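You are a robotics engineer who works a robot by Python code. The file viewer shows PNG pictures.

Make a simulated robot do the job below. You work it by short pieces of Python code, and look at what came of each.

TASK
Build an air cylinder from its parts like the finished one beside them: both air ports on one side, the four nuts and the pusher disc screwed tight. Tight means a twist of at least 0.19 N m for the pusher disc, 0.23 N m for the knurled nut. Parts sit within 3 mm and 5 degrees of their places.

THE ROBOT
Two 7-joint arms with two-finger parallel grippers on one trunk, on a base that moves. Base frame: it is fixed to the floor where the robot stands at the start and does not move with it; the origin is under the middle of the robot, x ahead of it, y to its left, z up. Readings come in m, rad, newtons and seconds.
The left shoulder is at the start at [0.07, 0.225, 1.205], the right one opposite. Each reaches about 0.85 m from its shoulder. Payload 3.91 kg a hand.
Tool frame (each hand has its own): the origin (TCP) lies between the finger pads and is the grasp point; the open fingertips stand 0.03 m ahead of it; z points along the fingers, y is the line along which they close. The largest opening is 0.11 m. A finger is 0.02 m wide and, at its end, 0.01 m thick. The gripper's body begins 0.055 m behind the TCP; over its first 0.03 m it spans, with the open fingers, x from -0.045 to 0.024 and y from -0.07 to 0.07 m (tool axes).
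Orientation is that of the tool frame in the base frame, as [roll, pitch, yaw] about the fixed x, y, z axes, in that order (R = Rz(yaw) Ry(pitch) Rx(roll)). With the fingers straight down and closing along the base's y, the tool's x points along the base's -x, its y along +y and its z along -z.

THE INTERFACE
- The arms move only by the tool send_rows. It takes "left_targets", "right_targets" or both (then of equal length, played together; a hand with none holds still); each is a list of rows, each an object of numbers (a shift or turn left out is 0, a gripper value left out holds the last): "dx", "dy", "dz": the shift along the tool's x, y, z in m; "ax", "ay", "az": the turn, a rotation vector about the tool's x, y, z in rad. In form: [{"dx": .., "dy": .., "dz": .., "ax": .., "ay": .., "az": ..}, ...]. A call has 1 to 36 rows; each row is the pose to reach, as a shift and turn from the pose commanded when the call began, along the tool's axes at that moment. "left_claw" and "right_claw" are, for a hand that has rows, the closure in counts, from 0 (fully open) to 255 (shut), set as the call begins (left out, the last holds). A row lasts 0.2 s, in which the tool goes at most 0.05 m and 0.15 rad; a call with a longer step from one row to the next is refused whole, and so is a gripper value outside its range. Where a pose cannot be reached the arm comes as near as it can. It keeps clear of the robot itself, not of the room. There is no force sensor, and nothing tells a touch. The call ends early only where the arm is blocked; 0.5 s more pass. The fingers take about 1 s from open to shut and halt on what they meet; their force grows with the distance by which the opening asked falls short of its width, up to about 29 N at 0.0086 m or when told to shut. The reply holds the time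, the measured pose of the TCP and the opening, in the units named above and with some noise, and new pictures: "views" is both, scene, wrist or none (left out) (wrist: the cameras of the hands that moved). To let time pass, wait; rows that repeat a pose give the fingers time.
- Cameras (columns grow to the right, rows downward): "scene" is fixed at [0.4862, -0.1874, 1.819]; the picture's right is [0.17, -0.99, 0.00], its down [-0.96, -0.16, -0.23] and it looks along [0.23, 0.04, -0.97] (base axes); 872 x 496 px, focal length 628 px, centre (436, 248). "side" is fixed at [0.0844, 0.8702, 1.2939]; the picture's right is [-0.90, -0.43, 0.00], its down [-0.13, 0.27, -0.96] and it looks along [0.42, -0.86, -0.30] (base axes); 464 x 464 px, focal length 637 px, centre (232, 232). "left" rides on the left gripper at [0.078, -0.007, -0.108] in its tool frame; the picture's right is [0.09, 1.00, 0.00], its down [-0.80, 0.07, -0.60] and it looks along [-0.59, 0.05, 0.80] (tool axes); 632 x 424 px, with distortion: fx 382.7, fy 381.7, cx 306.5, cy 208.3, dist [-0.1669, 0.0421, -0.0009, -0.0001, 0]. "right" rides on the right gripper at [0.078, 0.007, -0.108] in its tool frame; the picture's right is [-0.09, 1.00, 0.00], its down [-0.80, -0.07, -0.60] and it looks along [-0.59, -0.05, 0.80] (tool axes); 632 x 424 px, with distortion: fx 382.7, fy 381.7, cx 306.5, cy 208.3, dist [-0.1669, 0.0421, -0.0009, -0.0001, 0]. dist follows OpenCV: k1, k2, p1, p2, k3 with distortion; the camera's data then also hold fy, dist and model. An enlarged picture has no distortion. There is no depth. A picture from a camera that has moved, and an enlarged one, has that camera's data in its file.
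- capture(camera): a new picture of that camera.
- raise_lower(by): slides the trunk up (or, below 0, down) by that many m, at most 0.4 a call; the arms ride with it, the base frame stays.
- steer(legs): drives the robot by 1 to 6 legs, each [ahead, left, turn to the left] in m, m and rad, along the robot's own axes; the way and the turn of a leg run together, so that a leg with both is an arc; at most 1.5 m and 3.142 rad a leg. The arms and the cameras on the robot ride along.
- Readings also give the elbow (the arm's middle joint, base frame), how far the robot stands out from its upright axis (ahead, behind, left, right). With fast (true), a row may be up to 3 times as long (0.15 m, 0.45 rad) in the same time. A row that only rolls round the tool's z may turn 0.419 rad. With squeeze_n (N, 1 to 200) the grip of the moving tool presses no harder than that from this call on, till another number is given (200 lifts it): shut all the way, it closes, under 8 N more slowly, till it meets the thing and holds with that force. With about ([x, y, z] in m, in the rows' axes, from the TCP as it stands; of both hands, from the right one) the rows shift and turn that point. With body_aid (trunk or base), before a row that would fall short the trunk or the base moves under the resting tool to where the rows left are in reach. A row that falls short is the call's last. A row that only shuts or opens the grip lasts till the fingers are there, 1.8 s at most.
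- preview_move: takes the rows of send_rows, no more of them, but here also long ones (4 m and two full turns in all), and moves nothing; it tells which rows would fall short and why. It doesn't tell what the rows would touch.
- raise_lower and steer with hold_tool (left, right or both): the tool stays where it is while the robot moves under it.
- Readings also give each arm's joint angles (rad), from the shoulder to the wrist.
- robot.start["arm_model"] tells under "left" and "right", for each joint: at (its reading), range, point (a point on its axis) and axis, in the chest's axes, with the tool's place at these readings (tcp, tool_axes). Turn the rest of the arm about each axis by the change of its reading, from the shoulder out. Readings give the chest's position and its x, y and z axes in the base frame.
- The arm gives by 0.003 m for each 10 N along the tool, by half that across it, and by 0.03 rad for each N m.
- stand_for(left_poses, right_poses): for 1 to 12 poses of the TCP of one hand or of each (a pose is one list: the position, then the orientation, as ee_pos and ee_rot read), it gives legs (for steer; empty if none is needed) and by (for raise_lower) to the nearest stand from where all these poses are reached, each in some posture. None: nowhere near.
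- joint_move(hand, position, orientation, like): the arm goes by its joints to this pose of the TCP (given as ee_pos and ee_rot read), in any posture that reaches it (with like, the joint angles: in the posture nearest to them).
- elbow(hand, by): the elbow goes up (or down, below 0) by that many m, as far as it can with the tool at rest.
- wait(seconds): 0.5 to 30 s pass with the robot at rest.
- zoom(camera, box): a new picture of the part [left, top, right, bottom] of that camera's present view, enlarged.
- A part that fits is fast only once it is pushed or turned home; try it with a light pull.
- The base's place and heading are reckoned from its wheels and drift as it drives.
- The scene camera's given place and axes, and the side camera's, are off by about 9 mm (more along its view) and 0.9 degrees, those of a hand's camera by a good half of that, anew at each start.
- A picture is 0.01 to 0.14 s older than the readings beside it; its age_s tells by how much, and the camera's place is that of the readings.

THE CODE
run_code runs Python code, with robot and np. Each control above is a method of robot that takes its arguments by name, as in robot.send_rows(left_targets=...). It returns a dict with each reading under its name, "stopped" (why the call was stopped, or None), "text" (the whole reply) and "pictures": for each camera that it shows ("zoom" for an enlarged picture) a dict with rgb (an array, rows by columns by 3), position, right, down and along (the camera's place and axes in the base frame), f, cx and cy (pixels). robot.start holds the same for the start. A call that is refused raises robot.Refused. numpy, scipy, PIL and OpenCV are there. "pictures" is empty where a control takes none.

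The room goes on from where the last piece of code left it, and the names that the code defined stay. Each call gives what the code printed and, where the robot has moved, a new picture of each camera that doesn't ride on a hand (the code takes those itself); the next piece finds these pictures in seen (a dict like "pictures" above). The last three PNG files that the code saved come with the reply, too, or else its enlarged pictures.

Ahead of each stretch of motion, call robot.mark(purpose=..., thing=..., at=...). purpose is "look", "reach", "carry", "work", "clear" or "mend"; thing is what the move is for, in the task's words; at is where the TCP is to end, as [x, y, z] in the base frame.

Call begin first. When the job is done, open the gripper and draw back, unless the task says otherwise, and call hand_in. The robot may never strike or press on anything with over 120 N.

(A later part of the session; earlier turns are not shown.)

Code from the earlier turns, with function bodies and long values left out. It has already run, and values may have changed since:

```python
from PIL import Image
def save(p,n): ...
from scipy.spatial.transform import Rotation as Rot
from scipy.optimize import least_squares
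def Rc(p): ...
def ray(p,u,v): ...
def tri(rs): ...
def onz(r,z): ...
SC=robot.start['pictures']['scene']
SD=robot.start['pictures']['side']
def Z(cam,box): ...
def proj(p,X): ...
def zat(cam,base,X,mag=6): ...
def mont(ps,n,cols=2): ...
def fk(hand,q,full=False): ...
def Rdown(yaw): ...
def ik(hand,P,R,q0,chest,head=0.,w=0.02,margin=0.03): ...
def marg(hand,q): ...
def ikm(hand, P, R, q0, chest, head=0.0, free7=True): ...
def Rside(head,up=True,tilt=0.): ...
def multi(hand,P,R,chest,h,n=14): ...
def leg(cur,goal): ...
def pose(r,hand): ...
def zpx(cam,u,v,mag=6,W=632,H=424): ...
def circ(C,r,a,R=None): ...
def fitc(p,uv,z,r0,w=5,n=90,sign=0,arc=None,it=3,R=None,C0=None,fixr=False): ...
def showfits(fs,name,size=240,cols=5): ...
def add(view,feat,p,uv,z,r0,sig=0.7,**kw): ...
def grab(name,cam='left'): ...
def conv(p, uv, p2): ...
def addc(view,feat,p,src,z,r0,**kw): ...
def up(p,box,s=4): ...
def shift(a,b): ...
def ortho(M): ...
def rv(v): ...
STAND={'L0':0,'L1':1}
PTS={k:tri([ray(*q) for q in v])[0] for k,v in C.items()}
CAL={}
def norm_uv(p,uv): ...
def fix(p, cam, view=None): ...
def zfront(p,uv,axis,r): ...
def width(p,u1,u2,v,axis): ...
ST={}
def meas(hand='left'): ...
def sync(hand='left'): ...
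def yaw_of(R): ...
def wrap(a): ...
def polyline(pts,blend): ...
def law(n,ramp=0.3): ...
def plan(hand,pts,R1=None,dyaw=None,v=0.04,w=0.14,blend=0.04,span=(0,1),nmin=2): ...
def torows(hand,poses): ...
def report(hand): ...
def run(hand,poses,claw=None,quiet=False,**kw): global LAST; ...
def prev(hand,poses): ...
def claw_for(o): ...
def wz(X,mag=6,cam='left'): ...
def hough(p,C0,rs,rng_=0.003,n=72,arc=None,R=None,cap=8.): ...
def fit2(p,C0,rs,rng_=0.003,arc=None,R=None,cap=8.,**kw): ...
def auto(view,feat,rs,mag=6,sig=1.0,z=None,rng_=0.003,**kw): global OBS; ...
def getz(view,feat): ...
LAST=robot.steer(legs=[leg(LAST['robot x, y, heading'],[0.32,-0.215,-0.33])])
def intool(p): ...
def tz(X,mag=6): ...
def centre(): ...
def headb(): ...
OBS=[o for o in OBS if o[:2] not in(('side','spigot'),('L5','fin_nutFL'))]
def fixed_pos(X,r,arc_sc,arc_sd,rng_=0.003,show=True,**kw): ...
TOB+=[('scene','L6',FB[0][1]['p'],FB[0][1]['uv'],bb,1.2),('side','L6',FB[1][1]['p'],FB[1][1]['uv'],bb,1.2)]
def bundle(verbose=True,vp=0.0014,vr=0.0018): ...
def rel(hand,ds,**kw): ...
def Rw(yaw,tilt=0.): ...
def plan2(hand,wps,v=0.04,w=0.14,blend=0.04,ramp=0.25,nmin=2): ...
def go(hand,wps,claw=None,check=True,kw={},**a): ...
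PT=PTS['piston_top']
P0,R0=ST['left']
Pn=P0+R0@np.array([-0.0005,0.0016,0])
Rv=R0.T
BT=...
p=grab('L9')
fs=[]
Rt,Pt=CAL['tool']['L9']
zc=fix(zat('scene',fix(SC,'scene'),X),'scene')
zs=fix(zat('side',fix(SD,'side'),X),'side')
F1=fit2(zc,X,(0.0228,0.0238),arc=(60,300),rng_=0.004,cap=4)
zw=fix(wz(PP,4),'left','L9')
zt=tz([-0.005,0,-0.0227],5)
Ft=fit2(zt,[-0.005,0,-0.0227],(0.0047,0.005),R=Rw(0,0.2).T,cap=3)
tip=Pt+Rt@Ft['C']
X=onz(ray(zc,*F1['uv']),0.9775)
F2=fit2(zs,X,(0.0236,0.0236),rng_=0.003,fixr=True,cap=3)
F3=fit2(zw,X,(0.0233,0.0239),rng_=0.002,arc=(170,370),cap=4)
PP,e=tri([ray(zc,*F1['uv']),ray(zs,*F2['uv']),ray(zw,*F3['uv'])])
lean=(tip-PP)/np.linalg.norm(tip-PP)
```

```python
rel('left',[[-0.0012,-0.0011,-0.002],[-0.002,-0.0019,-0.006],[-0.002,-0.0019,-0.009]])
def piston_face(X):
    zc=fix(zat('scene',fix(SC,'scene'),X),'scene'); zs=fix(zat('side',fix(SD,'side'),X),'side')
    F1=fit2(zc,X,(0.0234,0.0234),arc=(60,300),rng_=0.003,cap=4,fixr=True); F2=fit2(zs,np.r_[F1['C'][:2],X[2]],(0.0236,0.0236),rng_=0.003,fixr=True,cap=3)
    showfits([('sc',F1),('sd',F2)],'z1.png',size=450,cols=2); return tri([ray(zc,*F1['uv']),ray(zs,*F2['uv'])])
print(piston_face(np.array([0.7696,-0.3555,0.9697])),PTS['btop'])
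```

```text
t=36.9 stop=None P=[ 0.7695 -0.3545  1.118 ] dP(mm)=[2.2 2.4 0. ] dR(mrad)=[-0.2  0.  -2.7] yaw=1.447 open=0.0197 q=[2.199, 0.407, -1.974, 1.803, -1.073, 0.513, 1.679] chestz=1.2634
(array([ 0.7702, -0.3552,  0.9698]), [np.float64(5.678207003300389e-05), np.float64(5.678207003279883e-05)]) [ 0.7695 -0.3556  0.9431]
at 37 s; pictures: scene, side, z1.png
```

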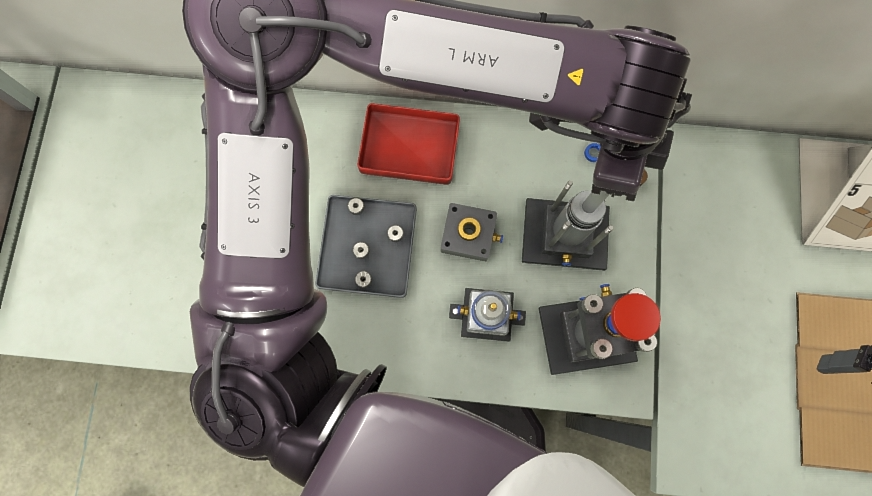

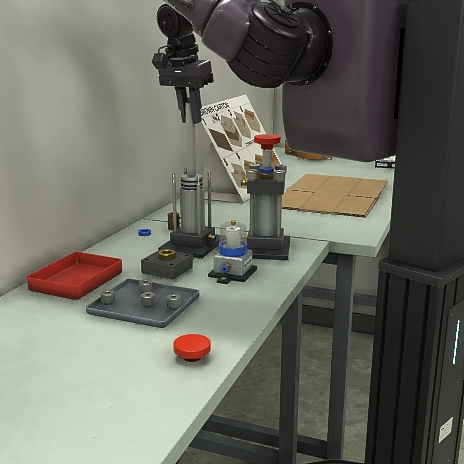

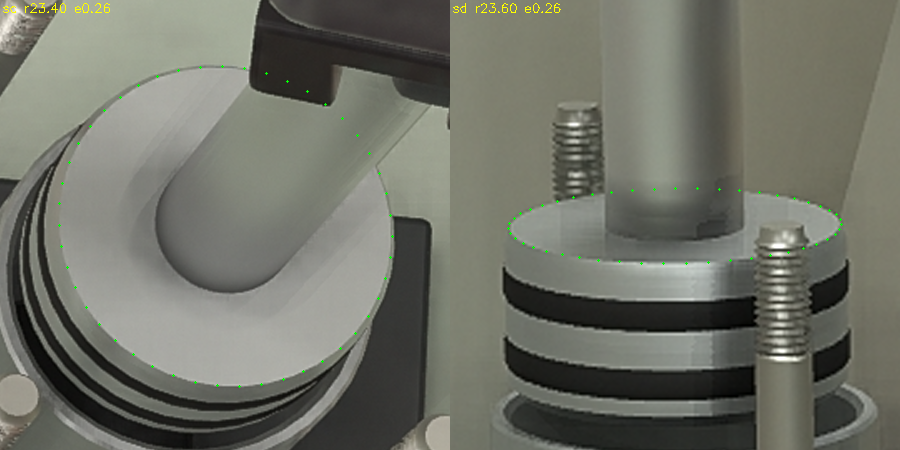

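```python
rel('left',[[-0.0006,-0.0003,-z] for z in(0.0015,0.004,0.008,0.014,0.022,0.030)])
zt=tz([-0.005,0,-0.0227],5); Ft=fit2(zt,[-0.005,0,-0.0227],(0.0047,0.005),R=Rw(0,0.2).T,cap=3); print('tip',Ft['C'],Ft['r'])
X=np.r_[BT[:2],0.94]; zc=zat('scene',fix(SC,'scene'),X); zs=zat('side',fix(SD,'side'),X); mont([zs,zc],'z2.png')
```

```text
t=38.5 stop=None P=[ 0.7701 -0.3555  1.0867] dP(mm)=[ 3.3  1.8 -1.3] dR(mrad)=[-0.9  0.1 -3.9] yaw=1.446 open=0.0197 q=[2.136, 0.405, -1.993, 1.819, -1.04, 0.438, 1.684] chestz=1.2635
tip [-0.0049  0.     -0.0227] 0.004905962555809702
at 39 s; pictures: scene, side, z2.png
```

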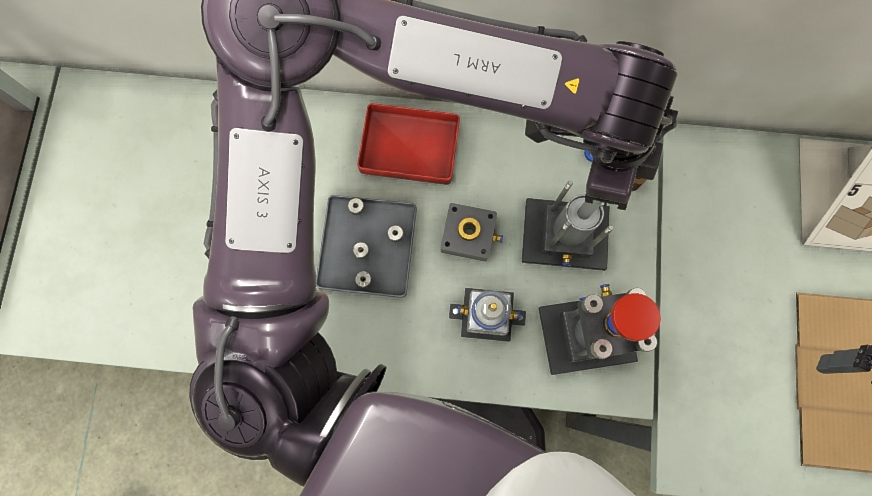

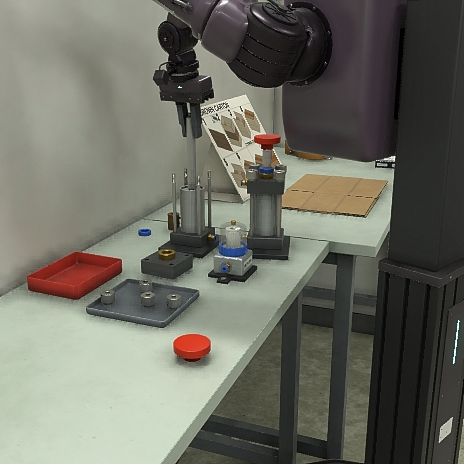

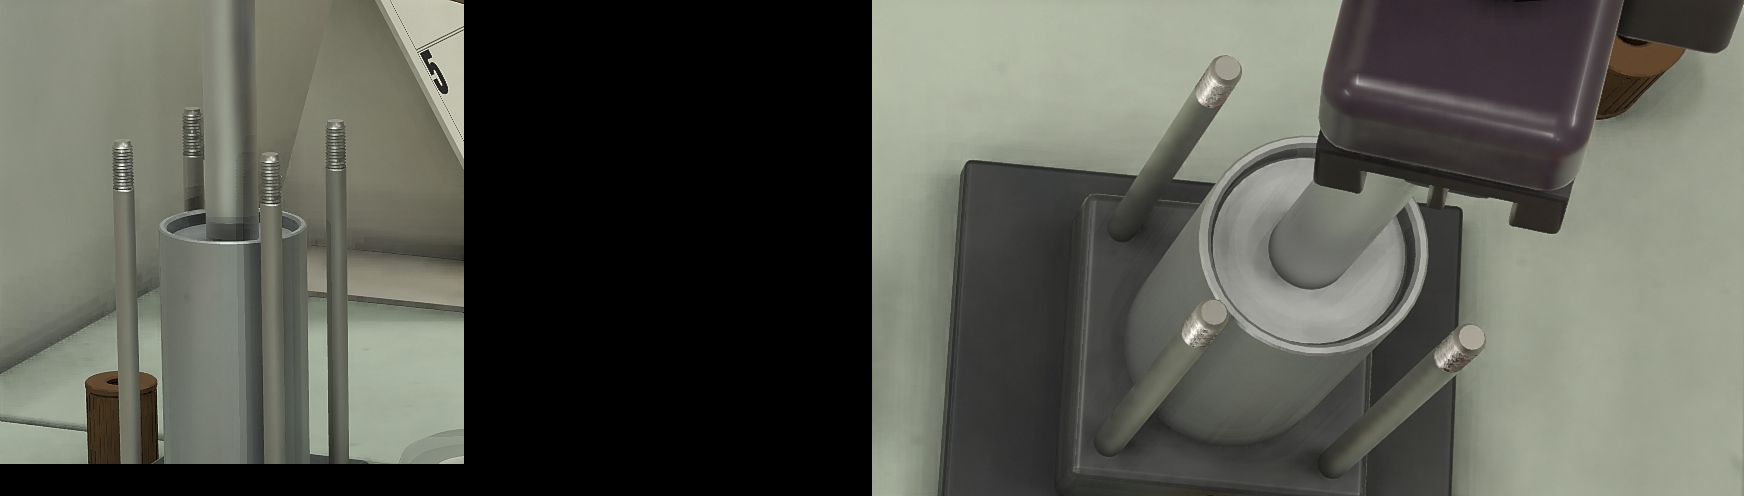

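```python
rel('left',[[-0.0002,0,-z] for z in(0.006,0.018,0.033,0.047,0.058,0.064,0.067,0.0685)])
zt=tz([-0.005,0,-0.0227],5); Ft=fit2(zt,[-0.005,0,-0.0227],(0.0047,0.005),R=Rw(0,0.2).T,cap=3); print('tip',Ft['C'],Ft['r'])
fs=[]; p=grab('L10'); STAND['L10']=2; save(p,'l.png')
for k in('rodNR','rodFR'): auto('L10',k,(0.0028,0.003),rng_=0.004,cap=3,sig=1.5)
bundle(False); Rt,Pt=CAL['tool']['L10']; print(Pt,'tip',Pt+Rt@Ft['C'])
showfits(fs,'z1.png',size=300,cols=2)
```

```text
t=40.4 stop=None P=[ 0.7697 -0.3558  1.0197] dP(mm)=[3.2 1.4 0.2] dR(mrad)=[ 0.7 -0.2 -4.9] yaw=1.445 open=0.0197 q=[2.007, 0.382, -2.056, 1.813, -0.96, 0.298, 1.674] chestz=1.2648
tip [-0.0049  0.     -0.0227] 0.004896758499799307
L10 rodNR moved mm [0.96 2.09 0.  ] r 8.0 score 0.27
L10 rodFR moved mm [-0.09  1.97  0.  ] r 2.9 score 1.0
rms 0.4137024101938979 []
[ 0.7694 -0.3558  1.0216] tip [ 0.7694 -0.356   1.0448]
at 40 s; pictures: scene, side, l.png, z1.png
```

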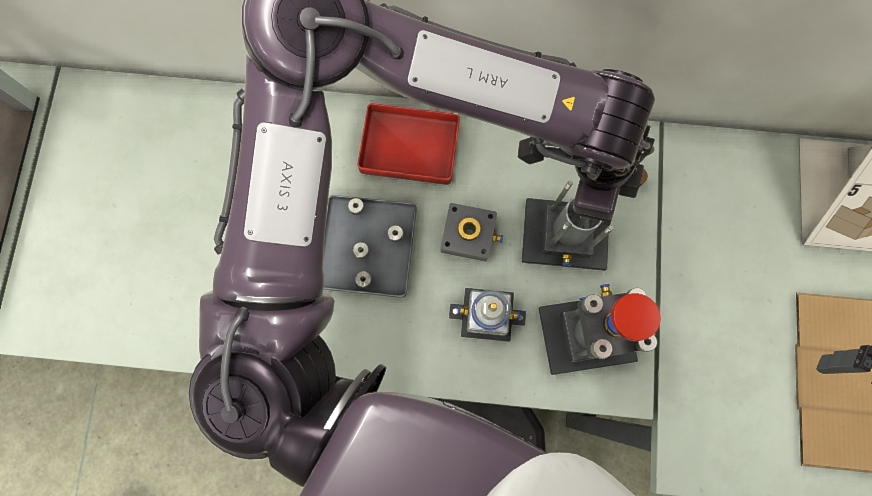

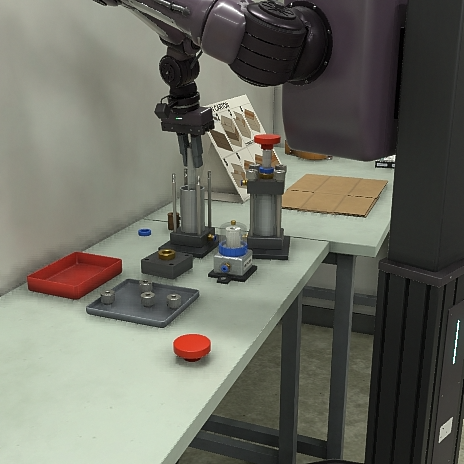

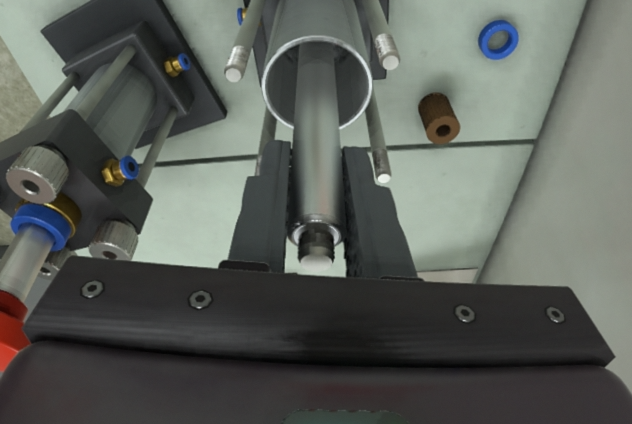

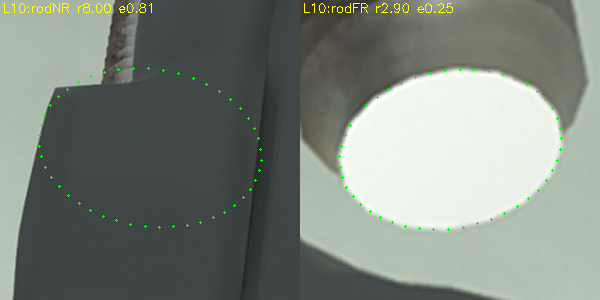

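```python
OBS=[o for o in OBS if o[:2]!=('L10','rodNR')]; fs=[]
for k in('rodNL','rodFL'): auto('L10',k,(0.0028,0.003),rng_=0.004,cap=3,sig=1.5)
auto('L10','ring',(0.0157,0.0159),rng_=0.004,sig=2)
bundle(False); Rt,Pt=CAL['tool']['L10']; print(Pt,'tip',Pt+Rt@Ft['C'])
zf=intool(Z('left',[315,130,435,290])); print(zf['rgb'].shape); save(zf,'z2.png')
def onx(p,u,v,x):
    o,d=ray(p,u,v); return o+d*(x-o[0])/d[0]
showfits(fs,'z1.png',size=300,cols=3)
```

```text
L10 rodNL moved mm [0.63 1.35 0.  ] r 2.91 score 1.0
L10 rodFL moved mm [-0.    1.22  0.  ] r 2.91 score 1.0
L10 ring moved mm [-0.68  0.84  0.  ] r 15.68 score 0.94
rms 0.4036611852337943 []
[ 0.7695 -0.3563  1.0211] tip [ 0.7695 -0.3565  1.0443]
(421, 632, 3)
at 40 s; pictures: z2.png, z1.png
```

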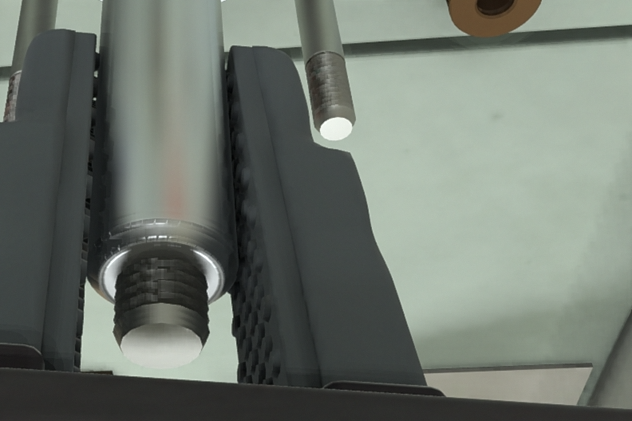

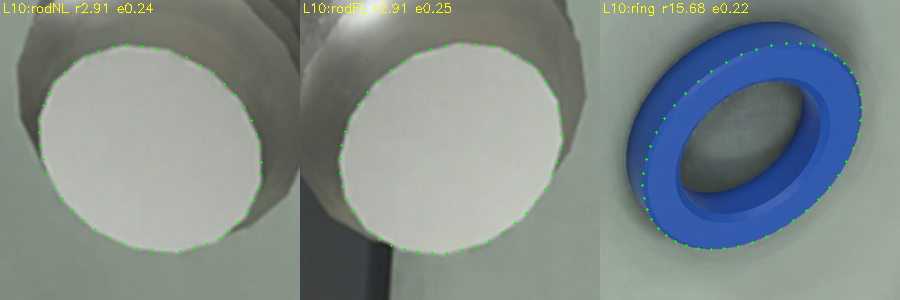

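```python
for uv in [(230,47),(290,57),(314,141),(350,152),(375,238),(397,290),(427,385)]: print(uv,onx(zf,*uv,0.0085))
H4=[PTS[k] for k in('holeFL','holeFR','holeNL','holeNR')]; CC=np.mean(H4,0)
a=H4[0]-H4[1]+H4[2]-H4[3]; b=H4[0]-H4[2]+H4[1]-H4[3]; HC=np.arctan2(a[1]+b[0],a[0]-b[1]); print(CC,HC,PTS['bush'])
robot.mark(purpose='clear',thing='piston',at=[0.765,-0.29,1.045])
P0,R0=ST['left']; run('left',[(P0,R0)],claw=claw_for(0.04))
ST['left']=(Pt,R0)
robot.mark(purpose='reach',thing='top cap',at=[float(CC[0]),float(CC[1]),0.855])
go('left',[([0.772,-0.30,1.055],1.47,0.15),([CC[0],CC[1],1.0],HC,0),([CC[0],CC[1],0.895],HC,0)],claw=claw_for(0.10),v=0.035,blend=[0.04,0.05])
p=grab('L11'); STAND['L11']=2; save(p,'l.png')
```

```text
(230, 47) [0.0085 0.0106 0.0316]
(290, 57) [0.0085 0.02   0.03  ]
(314, 141) [0.0085 0.0202 0.0055]
(350, 152) [0.0085 0.0249 0.0034]
(375, 238) [ 0.0085  0.0245 -0.0155]
(397, 290) [ 0.0085  0.0252 -0.0249]
(427, 385) [ 0.0085  0.0251 -0.0393]
[ 0.7434 -0.1961  0.8337] 1.5360163499718742 [ 0.7434 -0.196   0.845 ]
t=41.3 stop=None P=[ 0.7697 -0.3557  1.0195] dP(mm)=[ 3.1  1.6 -0. ] dR(mrad)=[ 0.2 -0.7 -3. ] yaw=1.447 open=0.0407 q=[2.004, 0.382, -2.056, 1.81, -0.96, 0.298, 1.672] chestz=1.2647
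t=43.8 stop=None P=[ 0.7438 -0.1939  0.8933] dP(mm)=[ 0.5  2.2 -1.7] dR(mrad)=[ 1.4  2.3 -1.4] yaw=1.535 open=0.1003 q=[1.745, 0.693, -2.168, 2.019, -1.073, -0.08, 1.567] chestz=1.2634
at 44 s; pictures: scene, side, l.png
```

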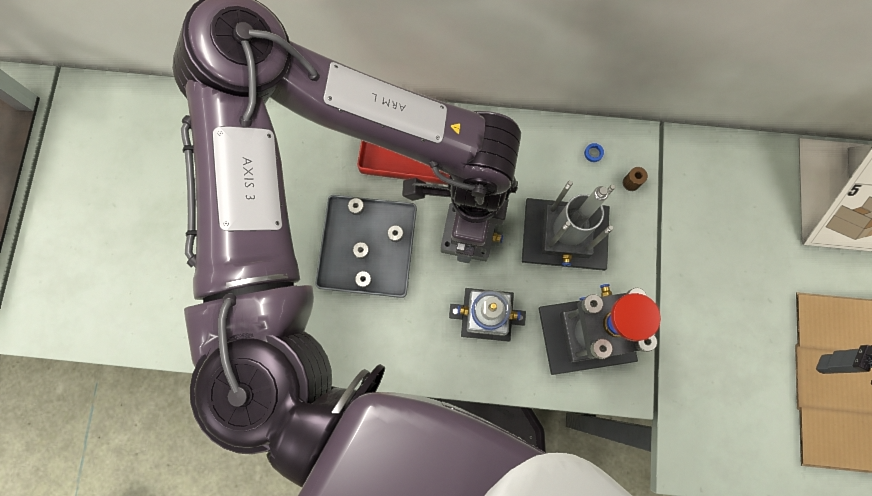

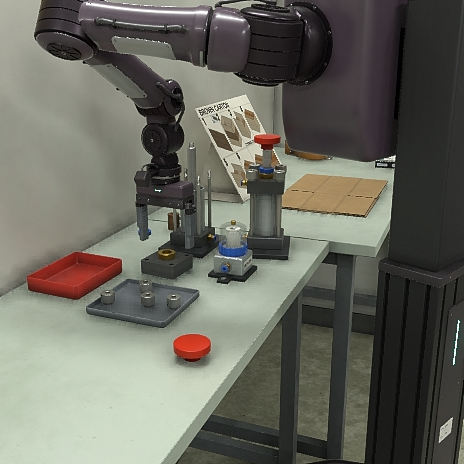

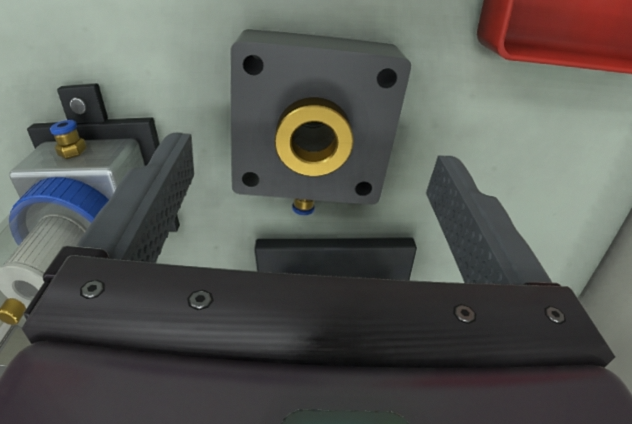

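```python
fs=[]
for k in('holeFL','holeFR','holeNL','holeNR'): auto('L11',k,(0.0045,0.0046),rng_=0.004,sig=1.5)
auto('L11','bush',(0.0168,0.0174),rng_=0.004,sig=2.5,mag=4)
PTS['ptip']=np.r_[centre()[:2],1.044]
auto('scene','ptip',(0.0047,0.005),z=zat('scene',fix(SC,'scene'),PTS['ptip']),rng_=0.004,cap=4)
zs=zat('side',fix(SD,'side'),PTS['ptip']); u,v=proj(fix(zs,'side'),PTS['ptip'])[0]; print(u,v); Image.fromarray(up(zs,(int(u)-50,int(v)-30,int(u)+50,int(v)+60),8)).save('z2.png'); print(int(u)-50,int(v)-30)
showfits(fs,'z1.png',size=300,cols=3)
PF=fs[-1][1]; OBS=[o for o in OBS if o[1]!='ptip']
bundle(False); Rt,Pt=CAL['tool']['L11']; H4=[PTS[k] for k in('holeFL','holeFR','holeNL','holeNR')]; CC=np.mean(H4,0); print(Pt,CC,yaw_of(Rt),Rot.from_matrix(Rt@Rw(HC).T).as_rotvec())
```

```text
L11 holeFL moved mm [0.2  2.95 0.  ] r 4.59 score 0.99
L11 holeFR moved mm [0.16 3.2  0.  ] r 4.58 score 1.0
L11 holeNL moved mm [0.43 3.03 0.  ] r 4.59 score 1.0
L11 holeNR moved mm [0.36 3.26 0.  ] r 4.59 score 0.99
L11 bush moved mm [0.31 2.8  0.  ] r 17.18 score 0.97
scene ptip moved mm [ 0.07 -1.06  0.  ] r 4.93 score 0.99
231.951911458782 231.83251928361597
181 201
rms 0.41727269250981264 []
[ 0.7436 -0.1963  0.8937] [ 0.7434 -0.1957  0.8335] 1.535023629574091 [ 0.0007  0.0024 -0.001 ]
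at 44 s; pictures: z2.png, z1.png
```

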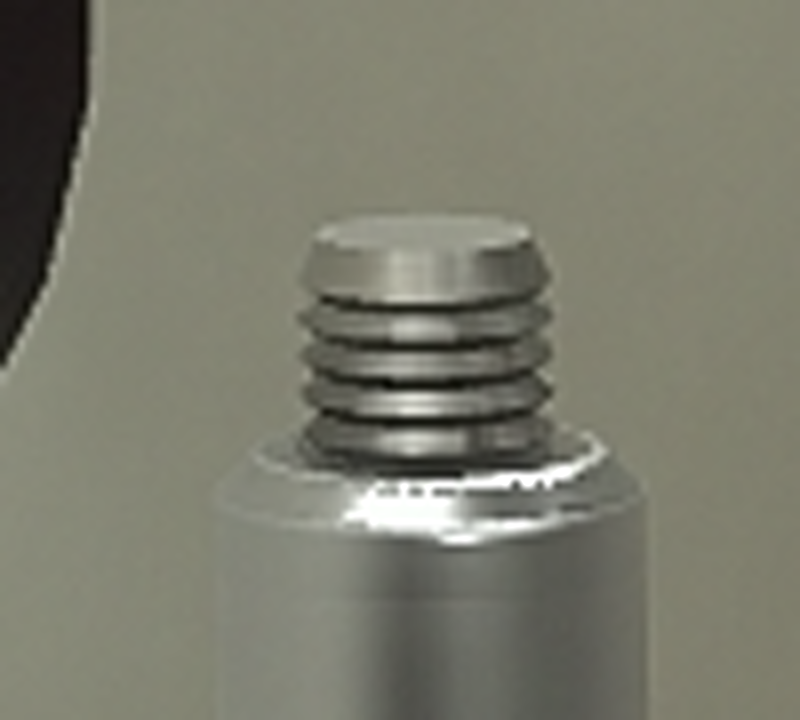

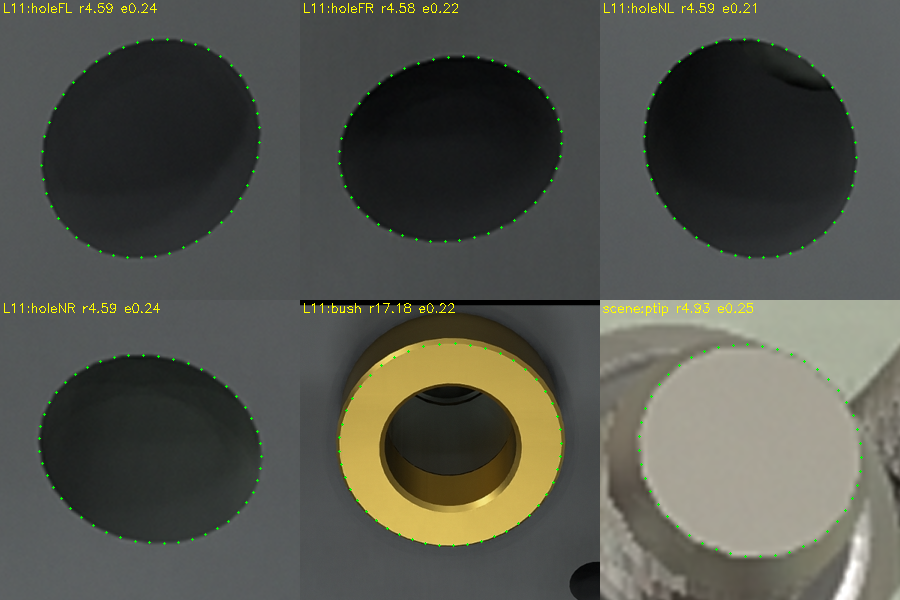

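```python
PTIP,e=tri([ray(PF['p'],*PF['uv']),ray(fix(zs,'side'),233.6,229.6)]); print(PTIP,e,centre())
ST['left']=(Pt,ST['left'][1])
go('left',[([CC[0],CC[1],0.8545],HC,0)],v=0.015,claw=claw_for(0.092))
def cap_in_tool(z0=0.021,show=True):
    rs=[];ff=[]
    for sx,sy in((1,1),(1,-1),(-1,1),(-1,-1)):
        X=np.array([sx*0.0297,sy*0.0297,z0]); zt=tz(X,6); F=fit2(zt,X,(0.0045,0.0047),rng_=0.004); rs.append((X,ray(zt,*F['uv']))); ff.append((f'{sx}{sy}',F))
    def f(x):
        R=rv(x[3:]); return np.concatenate([np.cross(R@(X*[1,1,0])+x[:3]-o,d) for X,(o,d) in rs])*1e3
    s=least_squares(f,[0,0,z0,0,0,0],x_scale=[1e-3]*3+[1e-2]*3)
    if show: showfits(ff,'z1.png',size=250,cols=4)
    print('cap in tool',s.x,'res mm',np.round(np.abs(s.fun).max(),3),[round(F['score'],2) for _,F in ff]); return s.x
cx=cap_in_tool()
```

```text
[ 0.7697 -0.3561  1.0446] [np.float64(5.6910079361737365e-05), np.float64(5.6910079361572756e-05)] [ 0.7699 -0.355   0.9785]
t=44.9 stop=None P=[ 0.7439 -0.1945  0.8551] dP(mm)=[0.5 1.2 0.6] dR(mrad)=[ 3.2  4.  -1.8] yaw=1.534 open=0.0924 q=[1.655, 0.661, -2.194, 1.944, -1.011, -0.136, 1.525] chestz=1.2633
cap in tool [ 0.0007 -0.0008  0.0232 -0.0037 -0.0024 -0.0004] res mm 0.008 [np.float64(0.98), np.float64(0.99), np.float64(0.99), np.float64(0.99)]
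at 45 s; pictures: scene, side, z1.png
```

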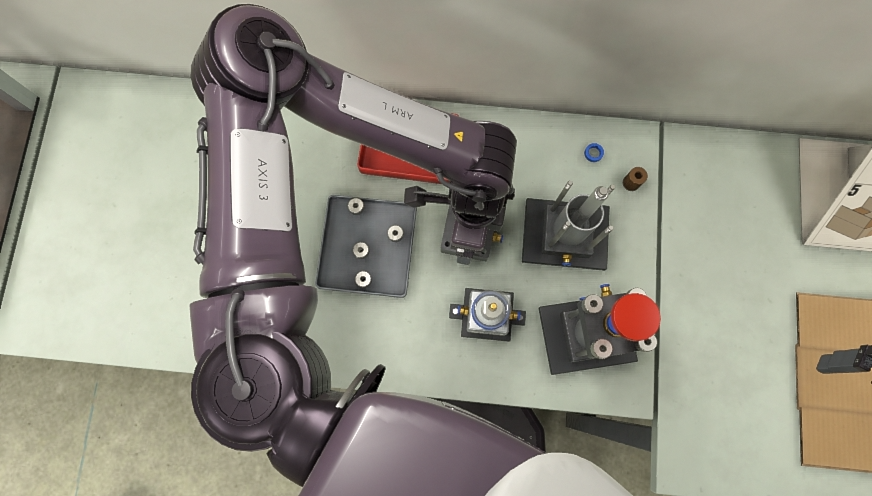

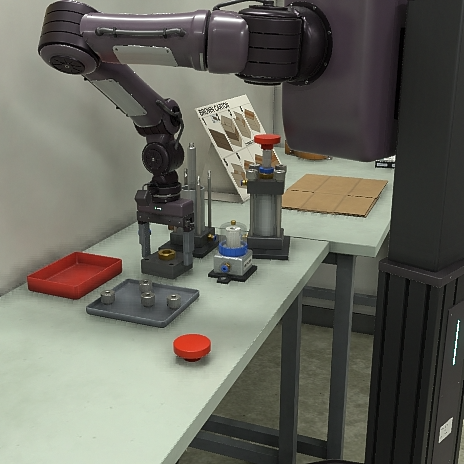

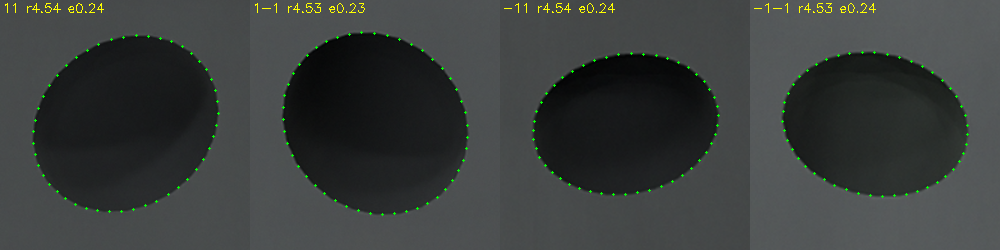

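```python
P0,R0=ST['left']; Pn=P0+R0@np.array([0.0005,-0.0007,0.002])
run('left',[(Pn,R0)]*4,claw=255)
cx=cap_in_tool()
```

```text
t=46.2 stop=None P=[ 0.7441 -0.1938  0.8538] dP(mm)=[1.3 1.4 1.3] dR(mrad)=[-1.8  1.4 -2.4] yaw=1.534 open=0.0799 q=[1.637, 0.677, -2.175, 1.946, -1.019, -0.147, 1.511] chestz=1.2618
cap in tool [ 0.0001 -0.0001  0.022  -0.0022  0.0032 -0.0005] res mm 0.008 [np.float64(0.99), np.float64(0.99), np.float64(1.0), np.float64(0.99)]
at 46 s; pictures: scene, side, z1.png
```

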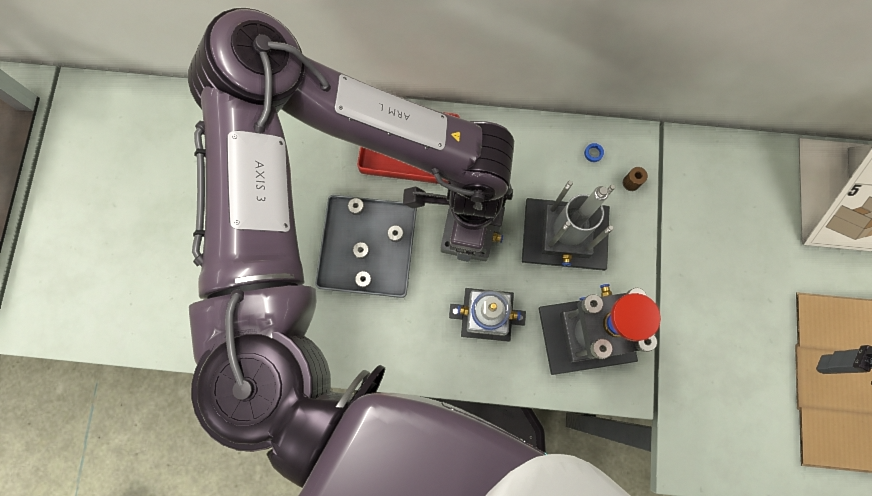

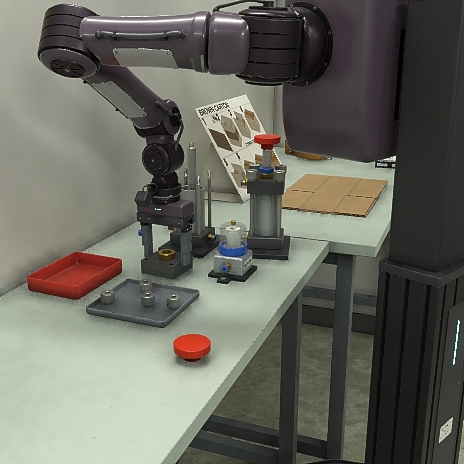

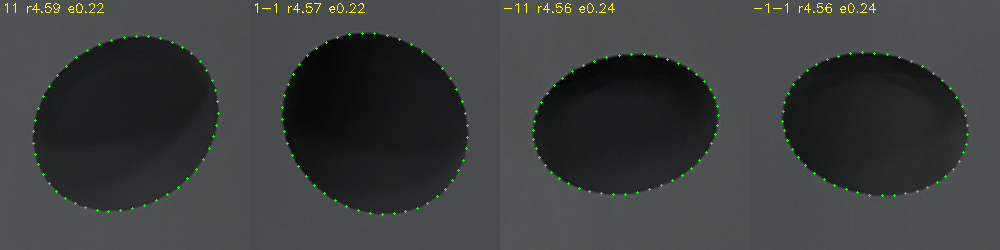

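```python
BC=centre(); HB=headb(); print(BC,HB)
robot.mark(purpose='carry',thing='top cap',at=[float(BC[0]),float(BC[1]),0.993])
ST['left']=(np.array([CC[0],CC[1],0.8555]),ST['left'][1])
go('left',[([CC[0],CC[1],0.885],HC,0)],v=0.015)
cx=cap_in_tool(0.022,False)
if abs(cx[2]-0.022)<0.001 and abs(cx[4])<0.02:
    go('left',[([CC[0],CC[1]-0.01,1.127],0.75,0),([BC[0],BC[1]-0.0005,1.127],HB,0),([BC[0],BC[1]-0.0005,1.106],HB,0)],v=0.035,blend=[0.08,0.015])
    cx=cap_in_tool(0.022,False)
p=grab('L12'); STAND['L12']=2; save(p,'l.png')
X=np.r_[BC[:2],1.05]; zc=zat('scene',fix(SC,'scene'),X); zs=zat('side',fix(SD,'side'),X); mont([zs,zc],'z2.png')
```

```text
[ 0.7699 -0.355   0.9785] 0.06770191068610713
t=47.2 stop=None P=[ 0.7431 -0.1961  0.8821] dP(mm)=[-0.4 -0.4 -2.9] dR(mrad)=[-1.3  3.9 -0.3] yaw=1.536 open=0.0799 q=[1.693, 0.703, -2.136, 2.0, -1.084, -0.11, 1.545] chestz=1.2638
cap in tool [ 0.0001 -0.      0.022  -0.0014  0.0026 -0.0003] res mm 0.005 [np.float64(0.99), np.float64(0.99), np.float64(1.0), np.float64(1.0)]
t=50.4 stop=None P=[ 0.7685 -0.3543  1.1022] dP(mm)=[-1.4  1.1 -3.8] dR(mrad)=[ 1.3 -4.8 -5. ] yaw=0.063 open=0.0799 q=[2.25, 0.201, -2.08, 1.703, -1.127, 0.604, 0.298] chestz=1.2654
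cap in tool [ 0.0001 -0.0001  0.022  -0.0009  0.0029 -0.0001] res mm 0.005 [np.float64(0.99), np.float64(0.99), np.float64(0.97), np.float64(0.98)]
at 50 s; pictures: scene, side, l.png, z2.png
```

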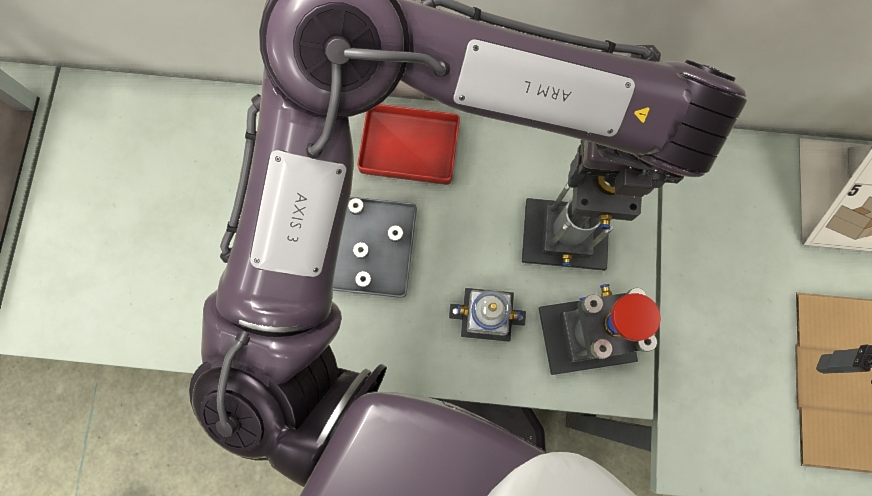

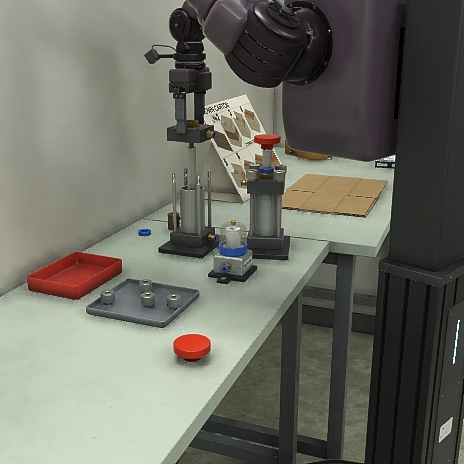

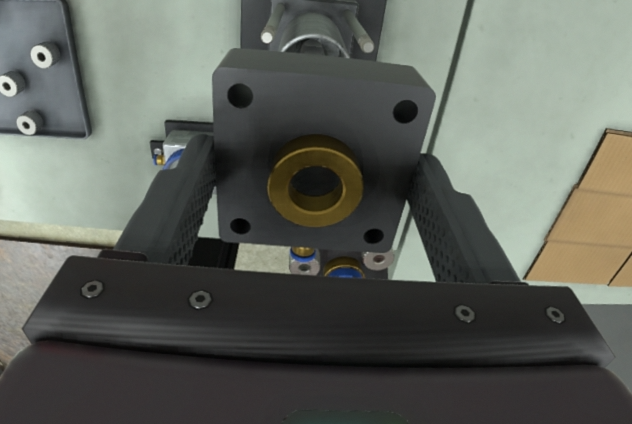

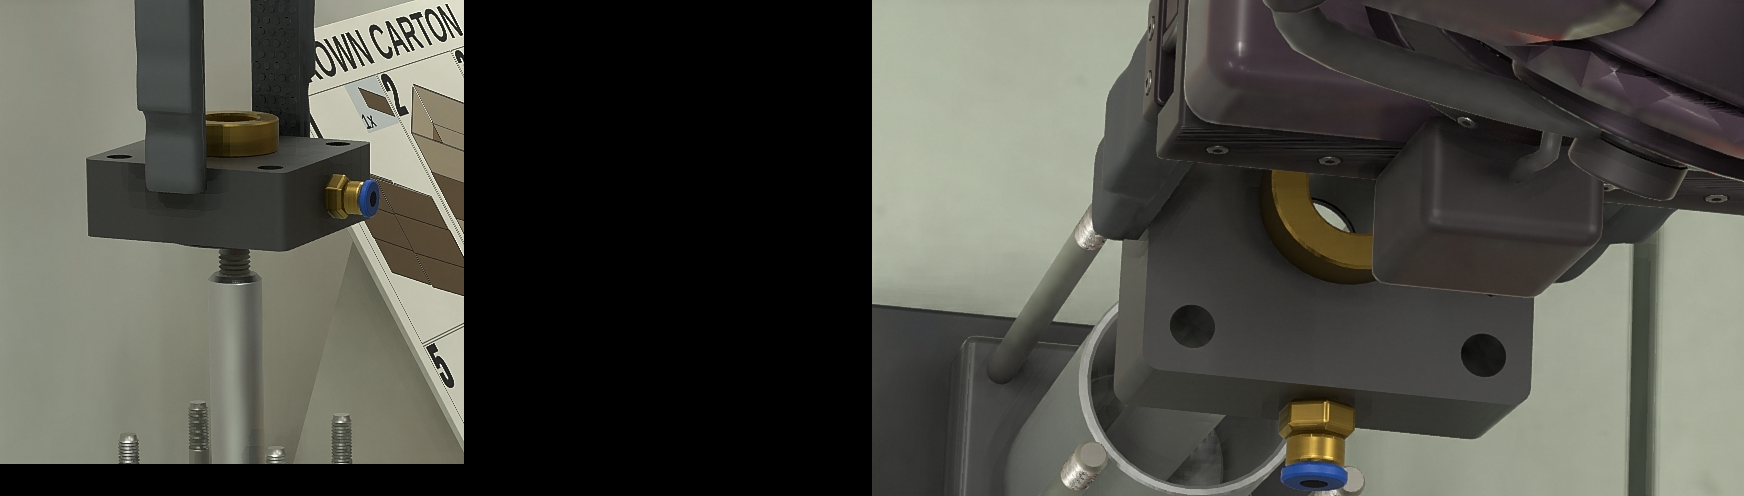

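```python
def cap_obs(view,cx,P0,R0,which):
    Rcap=rv(cx[3:])
    for cam,base,hs in(('scene',SC,which[0]),('side',SD,which[1])):
        X0=P0+R0@cx[:3]; z=zat(cam,fix(base,cam),X0); zf=fix(z,cam)
        for sx,sy in hs:
            Xt=Rcap@np.array([sx*0.02967,sy*0.02967,0])+cx[:3]; X=P0+R0@Xt
            F=fit2(zf,X,(0.0046,0.0046),rng_=0.004 if cam=='scene' else 0.012,fixr=True,cap=4); fs.append((cam+str((sx,sy)),F))
            if F['score']>0.7: TOB.append((cam,view,z,F['uv'],Xt,0.8))
fs=[]
for k in('rodFL','rodFR'): auto('L12',k,(0.0028,0.003),rng_=0.004)
for k in('nutB','nutD'): auto('L12',k,(0.0051,0.0051),rng_=0.005,fixr=True,cap=4,sig=1.5)
bundle(False); Rt,Pt=CAL['tool']['L12']
cap_obs('L12',cx,Pt,Rt,([(-1,1),(-1,-1)],[(1,-1),(-1,-1),(-1,1)]))
bundle(False); Rt,Pt=CAL['tool']['L12']
showfits(fs,'z1.png',size=240,cols=5)
Rcap=Rt@rv(cx[3:]); Xc=Pt+Rt@cx[:3]; BC=centre();HB=headb()
print('cap top',Xc,'bottom',Xc+Rcap[:,2]*0.031,'rot err',Rot.from_matrix(Rcap@Rw(HB).T).as_rotvec(),'base',BC,'cmd',ST['left'][0])
PTIP,e=tri([ray(fix(PF['p'],'scene',view='scene'),*PF['uv']),ray(fix(zs,'side'),*conv(fix(zat('side',fix(SD,'side'),np.r_[BC[:2],1.044]),'side'),(233.6,229.6),fix(zs,'side')))]); print(PTIP)
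```

```text
L12 rodFL moved mm [-1.14  0.2   0.  ] r 2.95 score 1.0
L12 rodFR moved mm [-1.13 -0.14  0.  ] r 2.95 score 0.98
L12 nutB moved mm [-0.9   0.83  0.  ] r 5.1 score 1.0
L12 nutD moved mm [-1.02  0.97  0.  ] r 5.1 score 1.0
rms 0.4111685779573076 []
rms 0.41199809762930106 []
cap top [ 0.7697 -0.3543  1.0798] bottom [ 0.7699 -0.3543  1.0488] rot err [ 0.0001 -0.0074 -0.0036] base [ 0.7697 -0.3549  0.9785] cmd [ 0.7699 -0.3555  1.106 ]
[ 0.7694 -0.3557  1.0448]
at 50 s; pictures: z1.png
```

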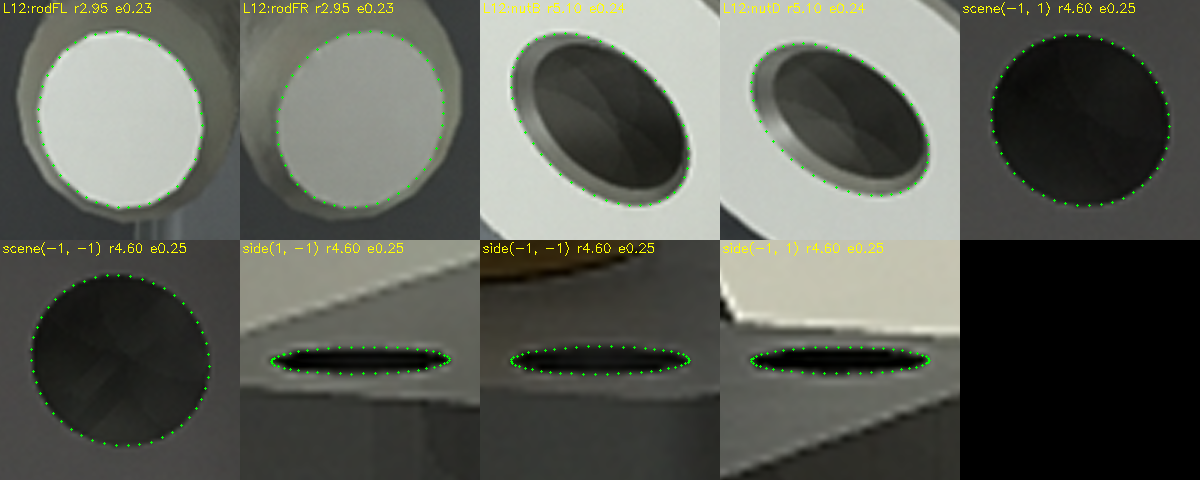

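```python
P0,R0=ST['left']; R1=rv([0,0.005,0.003])@R0
d=[(-0.0002,-0.0010,z) for z in(-0.002,-0.006,-0.011,-0.016,-0.022,-0.031,-0.042,-0.053,-0.062,-0.067,-0.069)]
run('left',[(P0+np.array(x),R1) for x in d])
cx=cap_in_tool(0.022,False)
p=grab('L13'); STAND['L13']=2; save(p,'l.png')
X=np.r_[BC[:2],0.99]; zc=zat('scene',fix(SC,'scene'),X); zs=zat('side',fix(SD,'side'),X); mont([zs,zc],'z2.png')
```

```text
t=52.8 stop=None P=[ 0.7702 -0.3553  1.0349] dP(mm)=[ 0.5  1.2 -2.1] dR(mrad)=[ 1.2 -0.3  1.4] yaw=0.072 open=0.0799 q=[2.108, 0.187, -2.126, 1.702, -1.059, 0.469, 0.328] chestz=1.2654
cap in tool [ 0.0001 -0.0001  0.0221 -0.002   0.0023 -0.    ] res mm 0.012 [np.float64(1.0), np.float64(0.99), np.float64(0.98), np.float64(0.99)]
at 53 s; pictures: scene, side, l.png, z2.png
```

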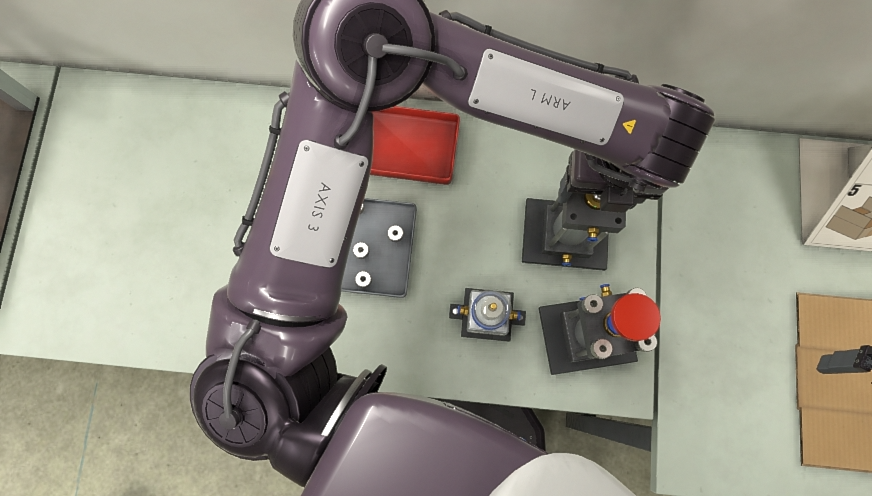

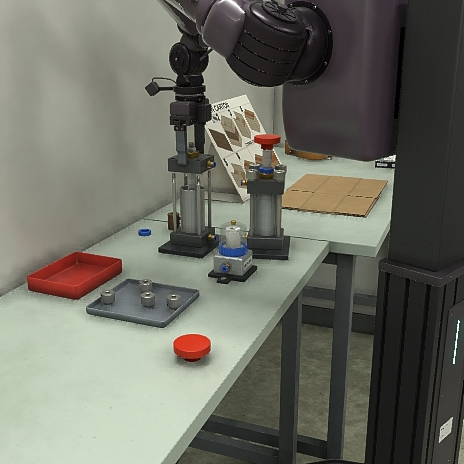

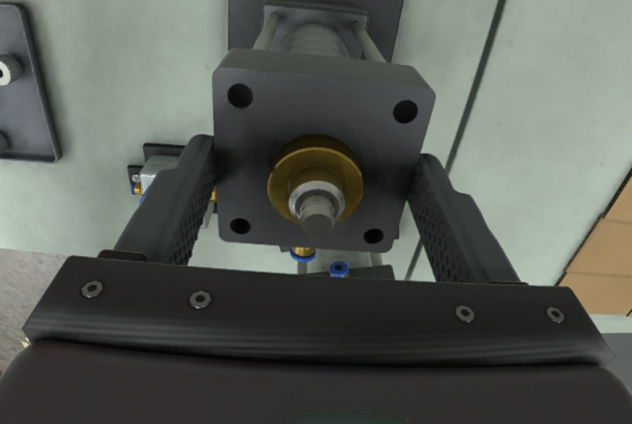

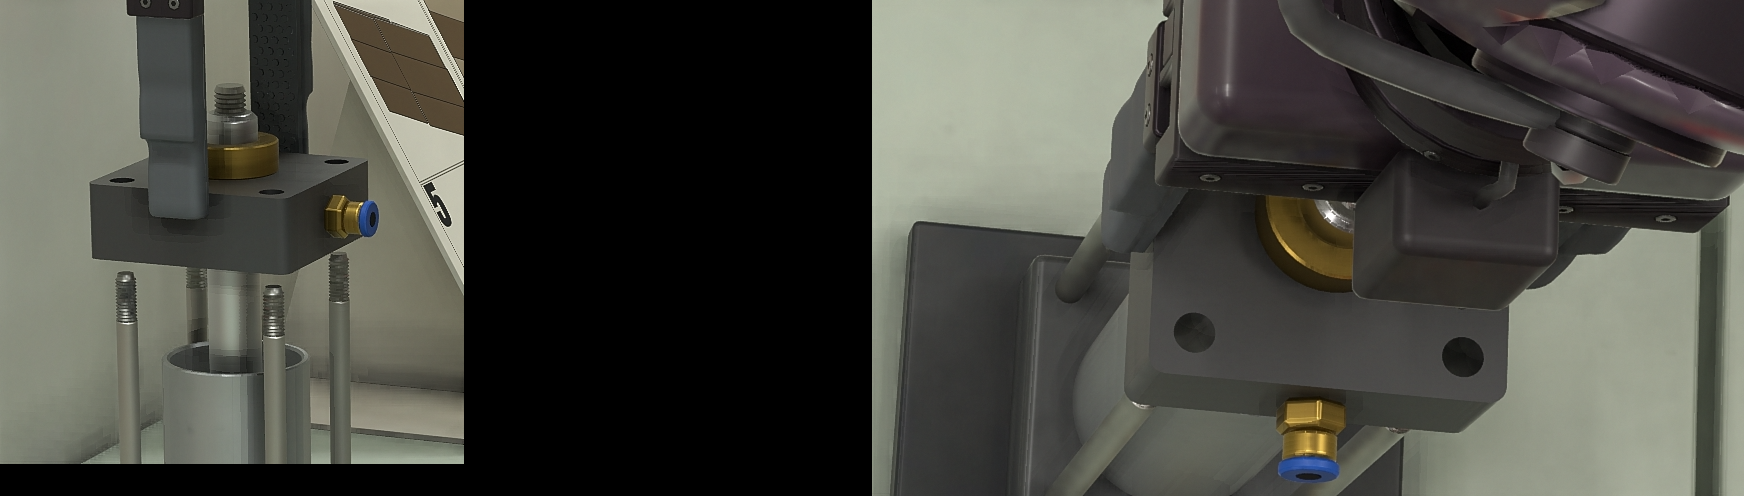

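```python
fs=[]
P,R=meas(); cap_obs('L13',cx,P,R,([(-1,1),(-1,-1)],[(1,-1),(-1,-1),(-1,1)]))
bundle(False); Rt,Pt=CAL['tool']['L13']
showfits(fs,'z1.png',size=240,cols=5)
Rcap=Rt@rv(cx[3:]); Xc=Pt+Rt@cx[:3]; BC=centre();HB=headb()
print('cap top',Xc,'bottom',Xc+Rcap[:,2]*0.029,'rot err',Rot.from_matrix(Rcap@Rw(HB).T).as_rotvec(),'base',BC,'cmd',ST['left'][0])
for (sx,sy),k in{(1,-1):'rodFL',(1,1):'rodFR',(-1,-1):'rodNL',(-1,1):'rodNR'}.items(): print(k,np.round((Xc+Rcap@[sx*.02967,sy*.02967,0.029]-PTS[k])*1000,2))
```

```text
rms 0.4049439291168707 []
cap top [ 0.77   -0.3548  1.0129] bottom [ 0.77   -0.3549  0.9839] rot err [-0.0007  0.0023  0.0052] base [ 0.7697 -0.355   0.9784] cmd [ 0.7697 -0.3565  1.037 ]
rodFL [0.14 0.28 5.42]
rodFR [0.46 0.24 5.45]
rodNL [ 0.19 -0.07  5.53]
rodNR [ 0.45 -0.08  5.55]
at 53 s; pictures: z1.png
```

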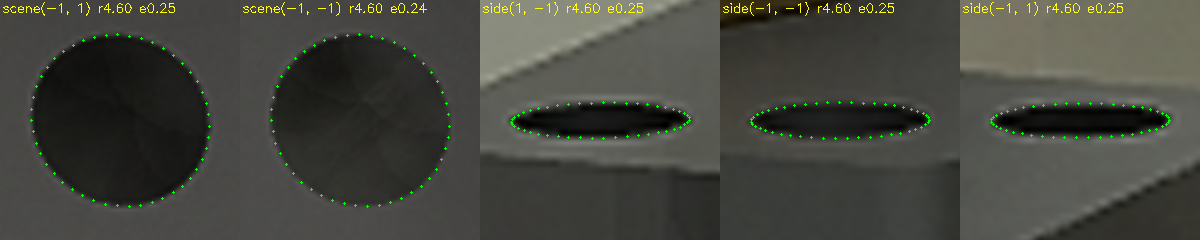

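```python
P0,R0=ST['left']; R1=rv([0,-0.001,-0.003])@R0
run('left',[(P0+np.array([-0.0003,-0.0001,-z]),R1) for z in(0.002,0.005,0.008,0.012,0.017)])
cx=cap_in_tool(0.022,False)
if abs(cx[2]-0.022)<0.0005 and np.abs(cx[3:5]).max()<0.012:
    rel('left',[[0,0,-z] for z in(0.004,0.010,0.016,0.020,0.023,0.0255)])
    cx=cap_in_tool(0.022,False)
p=grab('L14'); STAND['L14']=2; save(p,'l.png')
fs=[]; P,R=meas(); cap_obs('L14',cx,P,R,([(-1,1),(-1,-1)],[]))
X=np.r_[BC[:2],0.99]; zc=zat('scene',fix(SC,'scene'),X); zs=zat('side',fix(SD,'side'),X); mont([zs,zc],'z2.png')
TOB=[o for o in TOB if o[1]!='L14']
```

```text
t=54.1 stop=None P=[ 0.7697 -0.3565  1.0166] dP(mm)=[ 0.3  0.1 -3.4] dR(mrad)=[ 2.5  1.7 -2.3] yaw=0.065 open=0.0799 q=[2.072, 0.173, -2.138, 1.693, -1.042, 0.436, 0.326] chestz=1.2654
cap in tool [ 0.0001 -0.0001  0.0221 -0.002   0.0023  0.0002] res mm 0.015 [np.float64(0.97), np.float64(0.99), np.float64(0.97), np.float64(0.9)]
t=55.8 stop=None P=[ 0.7702 -0.356   1.0037] dP(mm)=[0.9 0.5 9.2] dR(mrad)=[ 1.4 -1.5 -4.5] yaw=0.063 open=0.08 q=[2.037, 0.164, -2.15, 1.672, -1.03, 0.412, 0.318] chestz=1.2653
cap in tool [0.0024 0.0002 0.0163 0.2297 0.1845 0.0196] res mm 2.611 [np.float64(0.59), np.float64(0.57), np.float64(0.13), np.float64(0.14)]
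at 56 s; pictures: scene, side, l.png, z2.png
```

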